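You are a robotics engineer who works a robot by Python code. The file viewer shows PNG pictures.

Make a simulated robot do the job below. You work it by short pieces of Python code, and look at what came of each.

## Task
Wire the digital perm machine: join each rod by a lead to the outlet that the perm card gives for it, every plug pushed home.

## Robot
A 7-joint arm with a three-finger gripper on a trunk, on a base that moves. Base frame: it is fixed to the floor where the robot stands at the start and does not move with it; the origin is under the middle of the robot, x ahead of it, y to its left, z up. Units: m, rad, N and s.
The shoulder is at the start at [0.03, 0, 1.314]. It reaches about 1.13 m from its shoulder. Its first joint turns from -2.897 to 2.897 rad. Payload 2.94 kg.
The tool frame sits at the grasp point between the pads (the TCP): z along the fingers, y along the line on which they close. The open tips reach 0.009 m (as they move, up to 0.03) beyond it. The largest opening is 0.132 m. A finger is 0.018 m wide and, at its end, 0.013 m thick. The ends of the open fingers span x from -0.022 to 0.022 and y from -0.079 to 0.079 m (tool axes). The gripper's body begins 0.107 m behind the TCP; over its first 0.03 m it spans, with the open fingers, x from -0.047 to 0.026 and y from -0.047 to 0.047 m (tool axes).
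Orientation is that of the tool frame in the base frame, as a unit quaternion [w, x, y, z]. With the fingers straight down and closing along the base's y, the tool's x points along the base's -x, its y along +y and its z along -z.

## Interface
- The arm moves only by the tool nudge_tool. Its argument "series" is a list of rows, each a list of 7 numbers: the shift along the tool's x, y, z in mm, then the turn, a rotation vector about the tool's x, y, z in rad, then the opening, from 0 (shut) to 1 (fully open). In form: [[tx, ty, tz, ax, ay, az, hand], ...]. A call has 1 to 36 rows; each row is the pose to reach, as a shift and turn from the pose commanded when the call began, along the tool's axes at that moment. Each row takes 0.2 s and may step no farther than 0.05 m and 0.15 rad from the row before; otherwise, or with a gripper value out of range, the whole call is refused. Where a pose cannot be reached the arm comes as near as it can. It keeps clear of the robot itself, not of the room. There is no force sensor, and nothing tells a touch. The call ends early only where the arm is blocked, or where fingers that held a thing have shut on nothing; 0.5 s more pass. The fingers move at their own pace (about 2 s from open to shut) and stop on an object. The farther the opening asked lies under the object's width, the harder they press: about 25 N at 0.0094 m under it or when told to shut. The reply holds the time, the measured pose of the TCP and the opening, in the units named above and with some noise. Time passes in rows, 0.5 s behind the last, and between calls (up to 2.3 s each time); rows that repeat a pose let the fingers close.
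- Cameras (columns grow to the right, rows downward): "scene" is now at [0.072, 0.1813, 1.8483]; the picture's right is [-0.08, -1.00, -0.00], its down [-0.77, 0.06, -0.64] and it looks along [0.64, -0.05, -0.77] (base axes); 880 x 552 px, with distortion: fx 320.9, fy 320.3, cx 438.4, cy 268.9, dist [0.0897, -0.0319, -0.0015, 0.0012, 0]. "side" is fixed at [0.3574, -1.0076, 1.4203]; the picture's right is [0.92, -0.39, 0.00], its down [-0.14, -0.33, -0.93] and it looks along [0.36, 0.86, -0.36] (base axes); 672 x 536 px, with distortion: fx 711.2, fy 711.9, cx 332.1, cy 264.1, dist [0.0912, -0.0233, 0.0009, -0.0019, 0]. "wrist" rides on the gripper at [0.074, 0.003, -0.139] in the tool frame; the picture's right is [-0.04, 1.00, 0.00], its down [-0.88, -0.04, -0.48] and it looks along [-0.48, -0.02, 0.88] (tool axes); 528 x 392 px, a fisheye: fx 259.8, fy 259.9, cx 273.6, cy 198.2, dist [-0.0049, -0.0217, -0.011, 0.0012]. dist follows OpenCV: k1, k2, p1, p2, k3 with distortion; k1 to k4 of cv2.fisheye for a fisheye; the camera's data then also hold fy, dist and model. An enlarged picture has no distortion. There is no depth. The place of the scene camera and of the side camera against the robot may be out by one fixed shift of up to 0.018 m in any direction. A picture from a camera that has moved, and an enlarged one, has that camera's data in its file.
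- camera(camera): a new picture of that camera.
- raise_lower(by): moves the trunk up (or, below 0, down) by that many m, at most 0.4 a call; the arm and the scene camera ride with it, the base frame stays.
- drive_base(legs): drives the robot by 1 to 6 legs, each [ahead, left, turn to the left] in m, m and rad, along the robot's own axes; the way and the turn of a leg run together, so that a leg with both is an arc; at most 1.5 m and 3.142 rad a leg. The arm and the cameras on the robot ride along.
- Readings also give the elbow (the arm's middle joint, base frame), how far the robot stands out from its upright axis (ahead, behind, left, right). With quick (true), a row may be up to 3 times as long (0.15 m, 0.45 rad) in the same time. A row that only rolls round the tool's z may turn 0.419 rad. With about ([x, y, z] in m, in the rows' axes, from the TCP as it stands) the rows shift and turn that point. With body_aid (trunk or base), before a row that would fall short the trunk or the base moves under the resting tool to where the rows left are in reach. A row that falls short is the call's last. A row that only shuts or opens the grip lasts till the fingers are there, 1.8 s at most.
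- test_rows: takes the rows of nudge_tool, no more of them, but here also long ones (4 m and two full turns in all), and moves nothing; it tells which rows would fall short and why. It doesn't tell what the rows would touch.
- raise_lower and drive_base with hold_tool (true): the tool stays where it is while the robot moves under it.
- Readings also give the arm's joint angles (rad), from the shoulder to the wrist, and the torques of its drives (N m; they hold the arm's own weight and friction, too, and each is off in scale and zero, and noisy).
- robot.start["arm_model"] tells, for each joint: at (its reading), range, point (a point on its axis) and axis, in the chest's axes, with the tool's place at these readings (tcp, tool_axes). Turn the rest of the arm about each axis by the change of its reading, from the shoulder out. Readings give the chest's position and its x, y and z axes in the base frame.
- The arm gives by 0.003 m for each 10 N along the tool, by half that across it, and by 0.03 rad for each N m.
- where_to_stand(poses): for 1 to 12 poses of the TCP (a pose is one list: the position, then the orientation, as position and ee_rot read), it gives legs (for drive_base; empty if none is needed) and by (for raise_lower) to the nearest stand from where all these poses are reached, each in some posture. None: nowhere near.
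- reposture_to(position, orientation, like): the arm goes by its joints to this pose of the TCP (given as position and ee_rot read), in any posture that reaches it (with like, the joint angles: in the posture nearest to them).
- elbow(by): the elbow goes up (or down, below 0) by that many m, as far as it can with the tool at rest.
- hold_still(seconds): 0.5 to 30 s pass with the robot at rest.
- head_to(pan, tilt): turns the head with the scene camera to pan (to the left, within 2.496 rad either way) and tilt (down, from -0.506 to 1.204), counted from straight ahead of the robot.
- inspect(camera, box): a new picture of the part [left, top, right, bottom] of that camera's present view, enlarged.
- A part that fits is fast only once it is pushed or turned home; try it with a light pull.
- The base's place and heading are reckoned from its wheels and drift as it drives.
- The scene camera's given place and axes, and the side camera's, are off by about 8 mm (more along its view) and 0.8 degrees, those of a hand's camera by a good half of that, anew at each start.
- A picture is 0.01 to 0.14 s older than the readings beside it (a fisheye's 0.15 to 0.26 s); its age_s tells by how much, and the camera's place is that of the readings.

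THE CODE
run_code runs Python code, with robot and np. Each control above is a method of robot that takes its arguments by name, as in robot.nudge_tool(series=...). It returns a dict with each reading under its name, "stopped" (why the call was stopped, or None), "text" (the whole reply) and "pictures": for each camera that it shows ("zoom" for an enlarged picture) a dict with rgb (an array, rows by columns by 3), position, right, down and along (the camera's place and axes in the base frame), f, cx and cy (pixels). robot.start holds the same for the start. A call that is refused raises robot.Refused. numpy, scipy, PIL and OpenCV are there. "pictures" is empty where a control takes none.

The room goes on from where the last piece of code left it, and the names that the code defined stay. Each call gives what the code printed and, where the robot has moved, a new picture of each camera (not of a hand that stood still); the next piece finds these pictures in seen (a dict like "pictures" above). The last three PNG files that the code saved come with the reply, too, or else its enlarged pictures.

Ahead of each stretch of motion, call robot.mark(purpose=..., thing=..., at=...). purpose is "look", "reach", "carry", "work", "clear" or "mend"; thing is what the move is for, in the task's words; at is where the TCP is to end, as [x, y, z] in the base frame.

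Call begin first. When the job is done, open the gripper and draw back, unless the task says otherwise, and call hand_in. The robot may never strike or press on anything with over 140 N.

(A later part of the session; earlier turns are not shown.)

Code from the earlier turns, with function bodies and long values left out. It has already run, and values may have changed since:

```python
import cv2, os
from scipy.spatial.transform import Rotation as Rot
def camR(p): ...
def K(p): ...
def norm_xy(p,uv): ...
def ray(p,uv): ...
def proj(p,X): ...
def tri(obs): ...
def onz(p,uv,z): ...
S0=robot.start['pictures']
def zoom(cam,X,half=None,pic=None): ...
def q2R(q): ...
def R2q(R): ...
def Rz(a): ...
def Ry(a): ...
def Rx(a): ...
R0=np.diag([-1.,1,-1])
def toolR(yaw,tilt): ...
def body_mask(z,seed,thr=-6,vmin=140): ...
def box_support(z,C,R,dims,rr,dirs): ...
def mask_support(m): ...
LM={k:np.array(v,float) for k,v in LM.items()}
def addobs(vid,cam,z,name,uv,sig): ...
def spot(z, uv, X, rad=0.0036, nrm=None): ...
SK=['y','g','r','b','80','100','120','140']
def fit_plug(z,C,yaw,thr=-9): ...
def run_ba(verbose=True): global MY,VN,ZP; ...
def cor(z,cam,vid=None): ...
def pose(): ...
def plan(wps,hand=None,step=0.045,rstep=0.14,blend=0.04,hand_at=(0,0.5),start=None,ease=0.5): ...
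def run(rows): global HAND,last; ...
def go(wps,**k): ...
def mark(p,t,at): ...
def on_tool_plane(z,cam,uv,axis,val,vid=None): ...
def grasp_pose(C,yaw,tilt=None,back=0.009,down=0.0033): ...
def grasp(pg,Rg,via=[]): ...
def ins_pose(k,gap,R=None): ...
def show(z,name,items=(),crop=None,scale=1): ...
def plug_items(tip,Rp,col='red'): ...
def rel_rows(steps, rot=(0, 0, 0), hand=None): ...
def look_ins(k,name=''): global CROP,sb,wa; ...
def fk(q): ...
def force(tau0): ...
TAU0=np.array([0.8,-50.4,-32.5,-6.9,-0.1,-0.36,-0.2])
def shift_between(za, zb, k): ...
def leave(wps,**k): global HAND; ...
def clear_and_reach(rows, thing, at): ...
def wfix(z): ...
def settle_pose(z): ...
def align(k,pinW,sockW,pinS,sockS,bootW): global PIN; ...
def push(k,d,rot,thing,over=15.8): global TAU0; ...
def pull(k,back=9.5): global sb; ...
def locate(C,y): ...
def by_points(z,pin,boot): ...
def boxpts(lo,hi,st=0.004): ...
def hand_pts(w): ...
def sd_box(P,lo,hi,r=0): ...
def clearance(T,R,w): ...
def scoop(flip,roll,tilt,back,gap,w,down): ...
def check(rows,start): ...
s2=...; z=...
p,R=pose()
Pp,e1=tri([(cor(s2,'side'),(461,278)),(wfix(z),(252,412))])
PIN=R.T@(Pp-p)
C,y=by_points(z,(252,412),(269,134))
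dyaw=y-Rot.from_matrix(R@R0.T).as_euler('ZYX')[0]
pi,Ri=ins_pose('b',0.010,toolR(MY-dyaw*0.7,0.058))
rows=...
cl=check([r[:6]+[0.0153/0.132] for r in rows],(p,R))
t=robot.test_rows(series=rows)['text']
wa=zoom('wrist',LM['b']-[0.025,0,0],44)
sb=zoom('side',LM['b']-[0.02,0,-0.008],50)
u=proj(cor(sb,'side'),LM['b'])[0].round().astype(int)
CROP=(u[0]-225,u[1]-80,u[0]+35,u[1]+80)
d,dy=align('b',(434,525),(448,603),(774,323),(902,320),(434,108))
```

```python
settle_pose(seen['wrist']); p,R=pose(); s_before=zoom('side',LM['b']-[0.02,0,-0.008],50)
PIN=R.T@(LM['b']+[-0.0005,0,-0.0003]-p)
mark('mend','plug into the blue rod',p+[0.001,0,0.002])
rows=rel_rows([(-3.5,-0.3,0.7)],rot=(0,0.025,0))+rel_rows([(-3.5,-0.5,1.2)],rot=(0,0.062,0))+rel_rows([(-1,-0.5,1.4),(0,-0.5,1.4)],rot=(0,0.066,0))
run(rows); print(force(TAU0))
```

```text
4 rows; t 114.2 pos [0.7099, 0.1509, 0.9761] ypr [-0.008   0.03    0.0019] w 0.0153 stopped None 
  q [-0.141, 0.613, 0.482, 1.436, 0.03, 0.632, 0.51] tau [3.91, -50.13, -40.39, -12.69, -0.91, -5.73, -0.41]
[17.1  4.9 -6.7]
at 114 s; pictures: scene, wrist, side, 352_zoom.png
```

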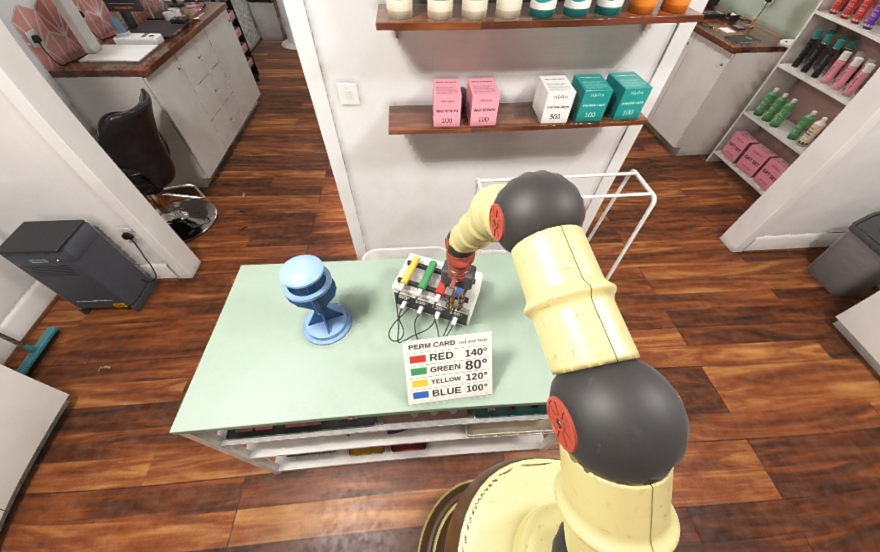

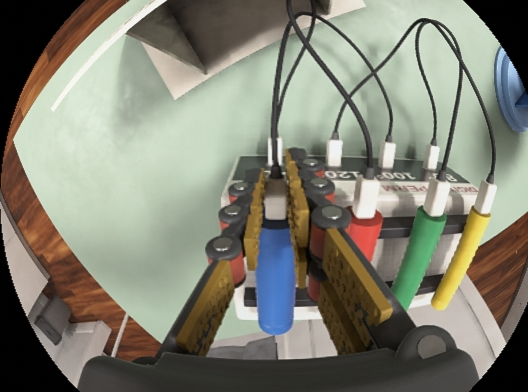

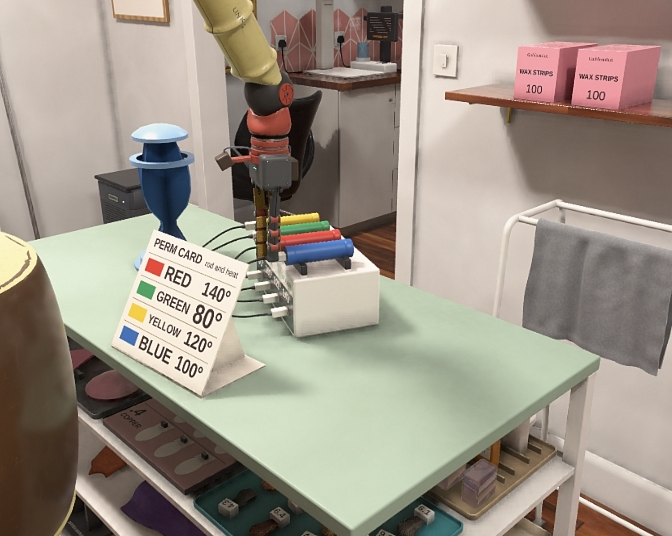

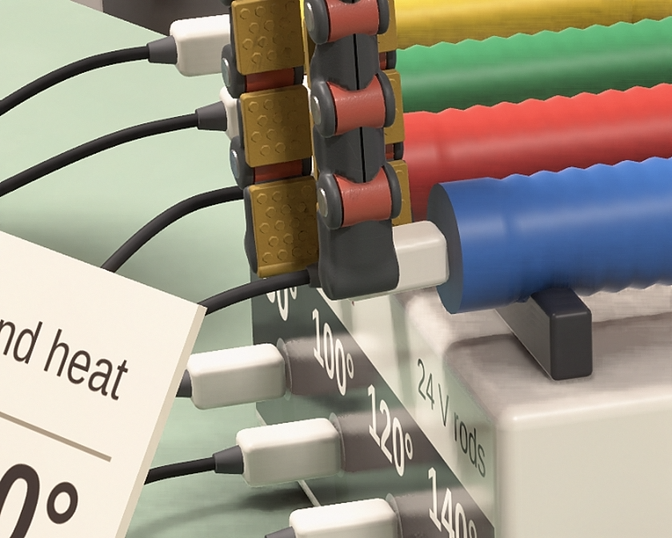

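```python
look_ins('b'); print(shift_between(s_before,sb,'b'))
```

```text
(np.float64(1.29), np.int64(-4), 0.91)
at 114 s; pictures: a.png, b.png
```

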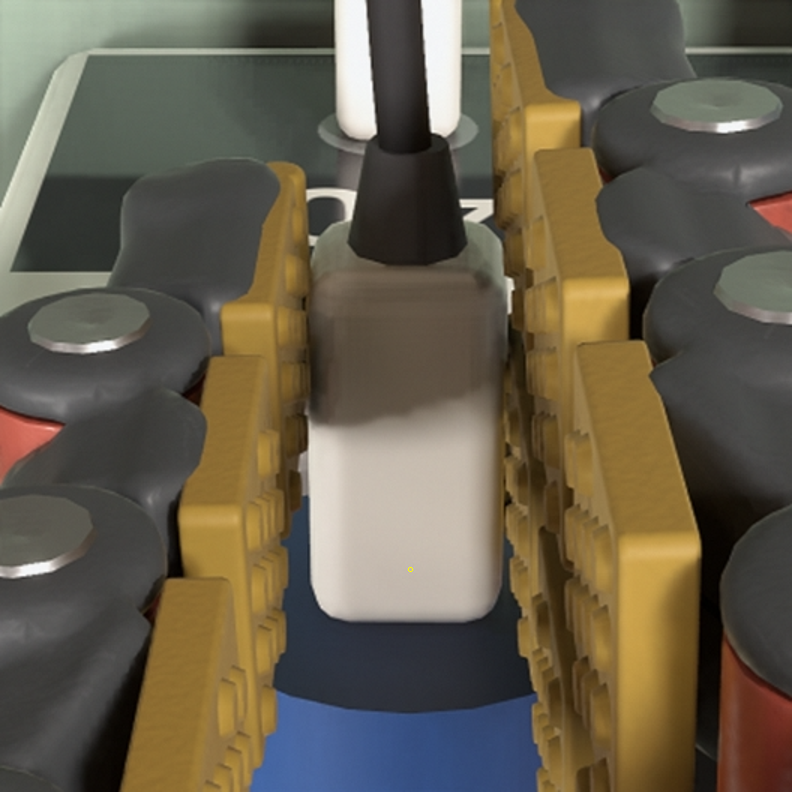

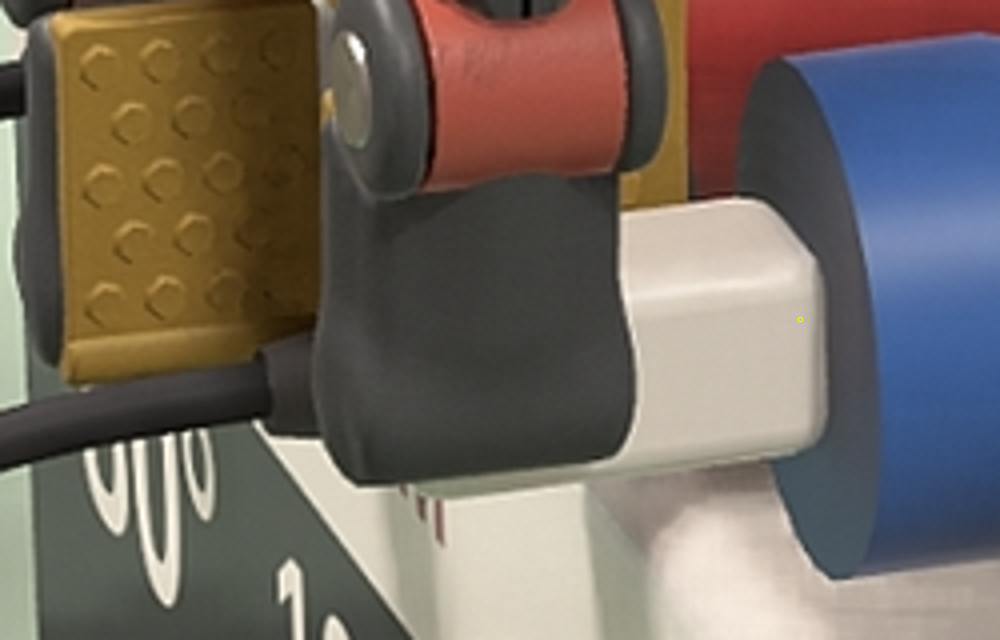

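```python
if pull('b',10.2):
    end=np.array([0.66,0.02,1.15])
    rows=leave([(end,toolR(MY,0.0))],hand=1.0,hand_at=(0.4,1.0))
    mark('clear','wired perm machine',end); run(rows)
```

```text
2 rows; t 114.9 pos [0.71, 0.1505, 0.9763] ypr [-0.012   0.01    0.0039] w 0.0153 stopped None 
  q [-0.15, 0.593, 0.494, 1.459, 0.016, 0.597, 0.531] tau [-1.8, -44.14, -29.9, -5.93, 0.78, 1.11, -0.43]
pull [-6.8  1.6  5.6] (np.float64(-0.32), np.int64(1), 0.99)
8 rows; t 117.6 pos [0.6623, 0.0226, 1.1531] ypr [-0.042   0.0021  0.004 ] w 0.1133 stopped None 
  q [0.019, 0.15, 0.457, 1.775, 0.009, 0.754, 0.396] tau [0.67, -32.6, -29.19, -8.27, 0.18, -0.01, -0.24]
at 118 s; pictures: scene, wrist, side, 360_zoom.png, 363_zoom.png
```

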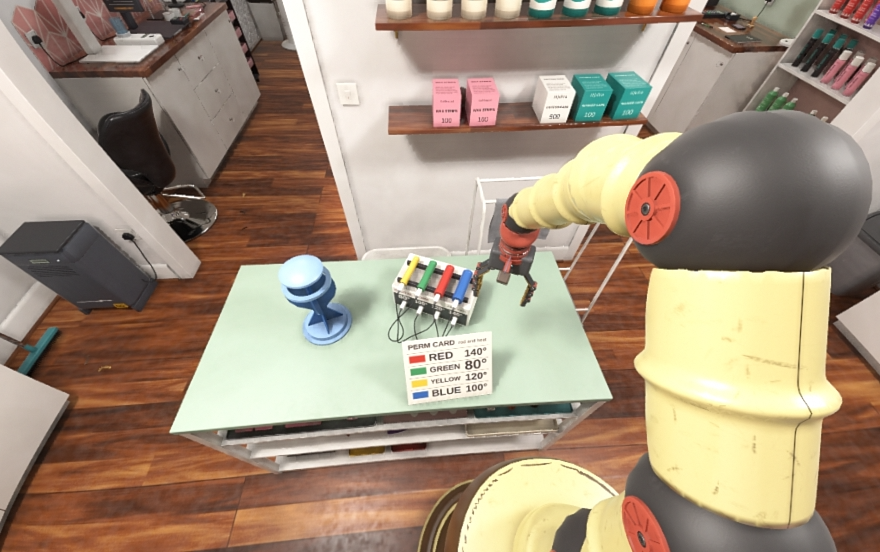

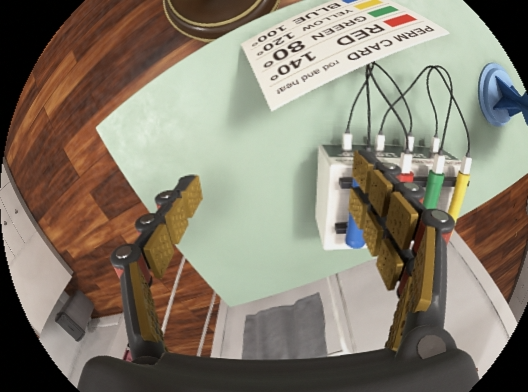

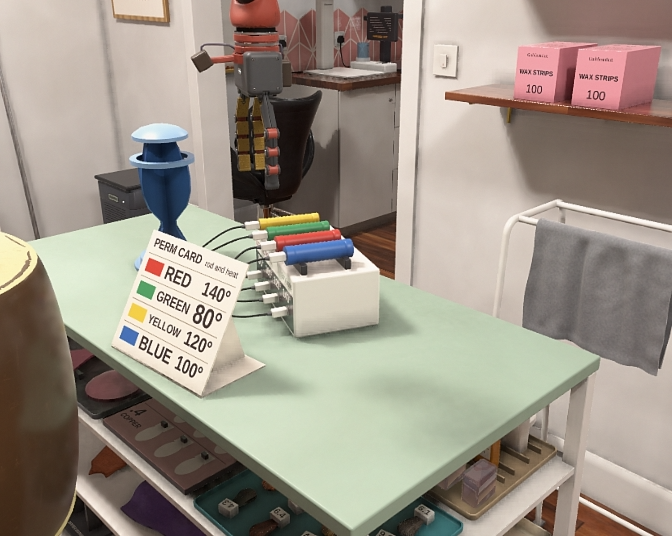

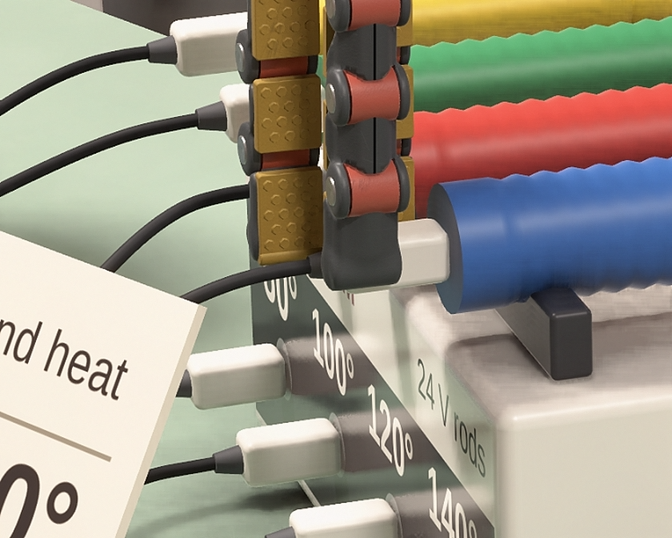

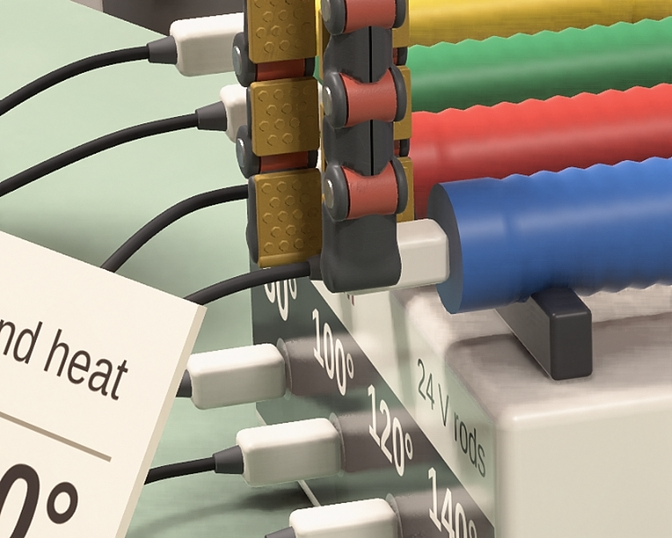

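```python
f1=zoom('side',[0.715,0.235,0.902],76,pic=seen['side']); f2=zoom('wrist',[0.665,0.25,0.89],95,pic=seen['wrist']); f3=zoom('scene',[0.68,0.24,0.90],62,pic=seen['scene'])
it=[]
for k in SK: it+=[(LM[k]-Rz(MY)[:,0]*0.038,'red')]
show(cor(f1,'side'),'a.png',it,scale=2); show(f2,'b.png',scale=1.8); show(f3,'c.png')
for n,(a,b,c,d_) in {'card':(130,260,215,370),'stand':(140,122,195,175),'machine':(305,238,385,330)}.items():
    m=cv2.matchTemplate(seen['side']['rgb'][b-8:d_+8,a-8:c+8],S0['side']['rgb'][b:d_,a:c],cv2.TM_CCOEFF_NORMED); print(n,np.array(np.unravel_index(m.argmax(),m.shape))-8,m.max().round(2))
```

```text
card [0 0] 1.0
stand [0 5] 0.36
machine [0 0] 1.0
at 118 s; pictures: a.png, b.png, c.png
```

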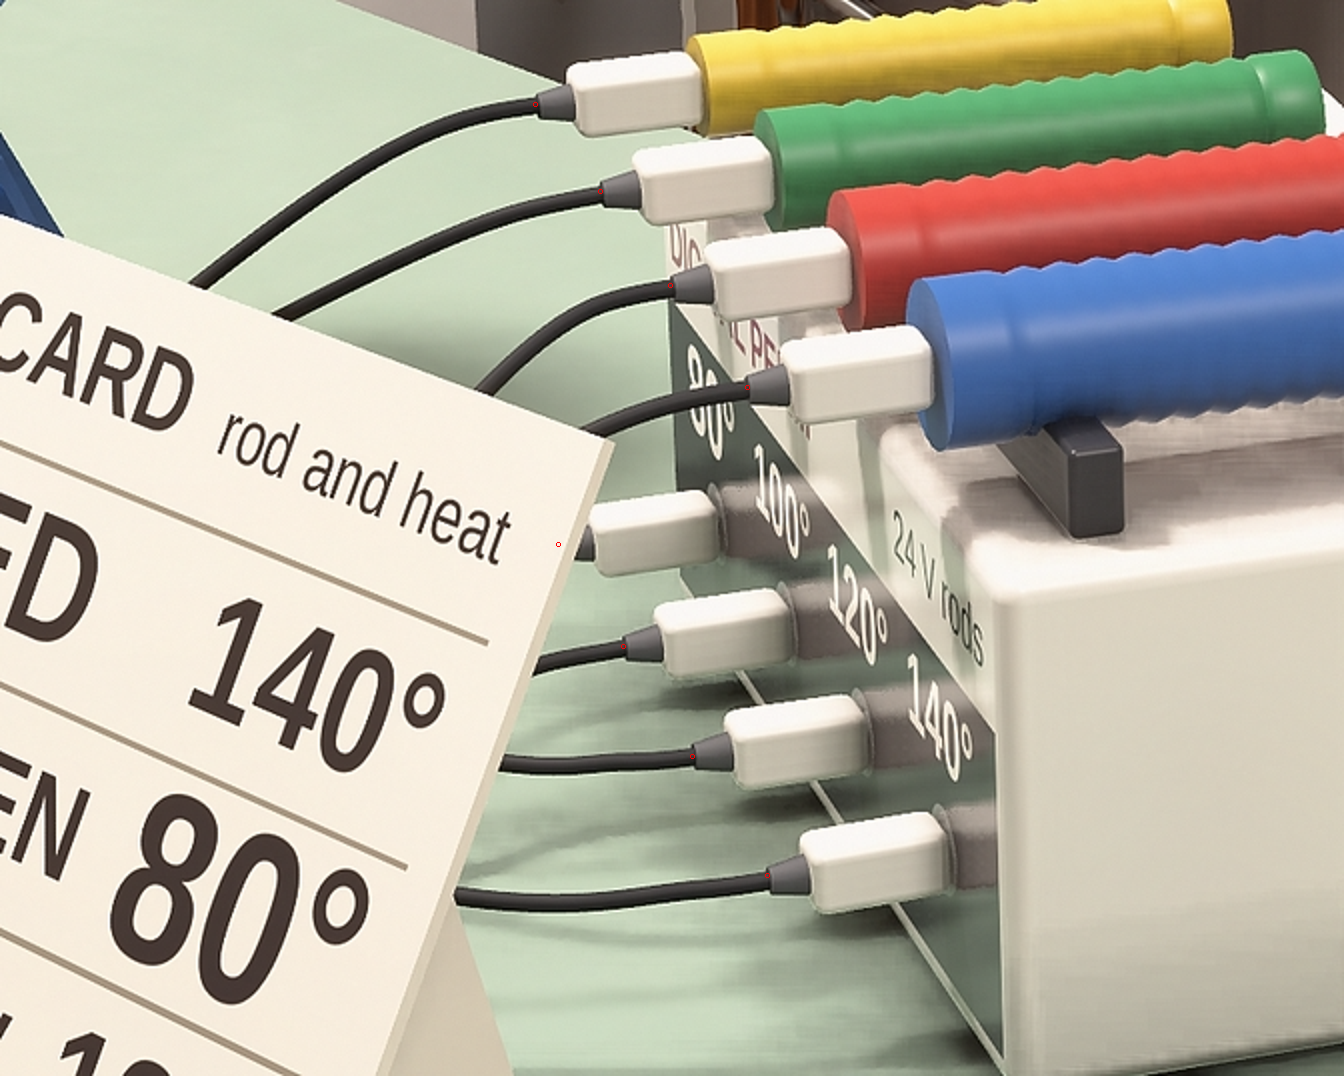

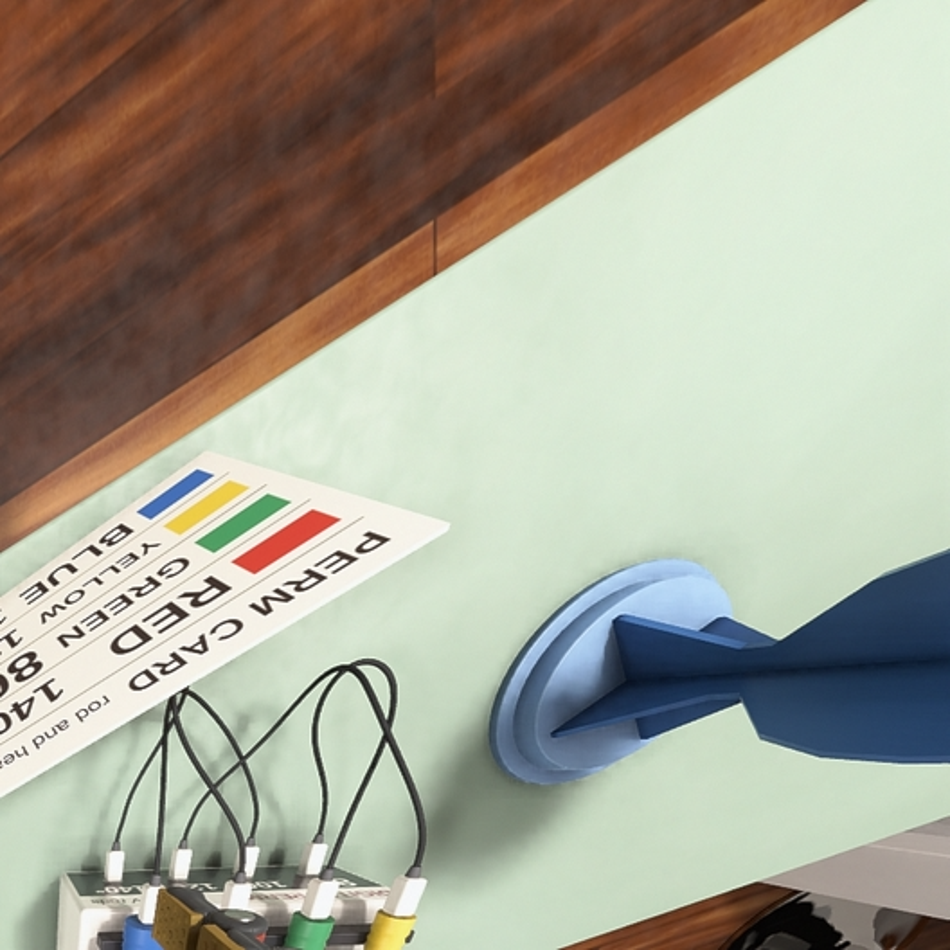

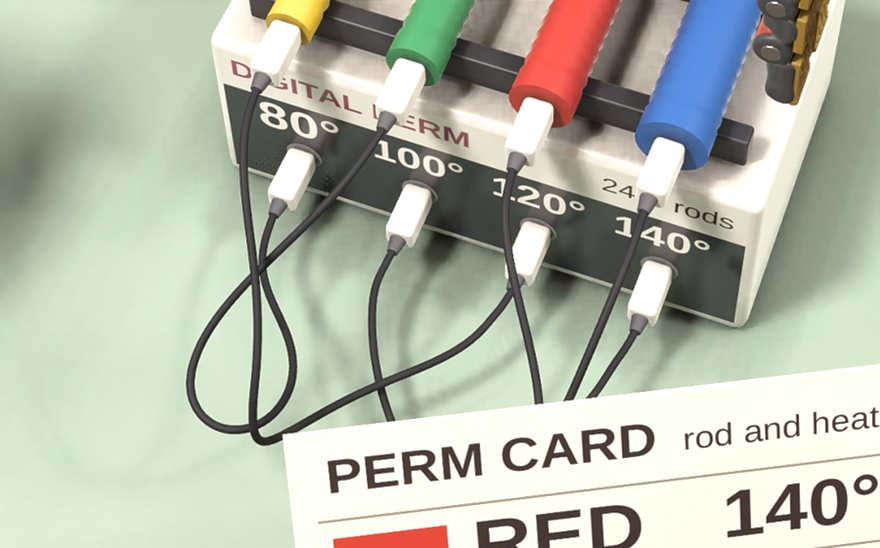

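Request:
hand_in()

```text
Handed in.
```

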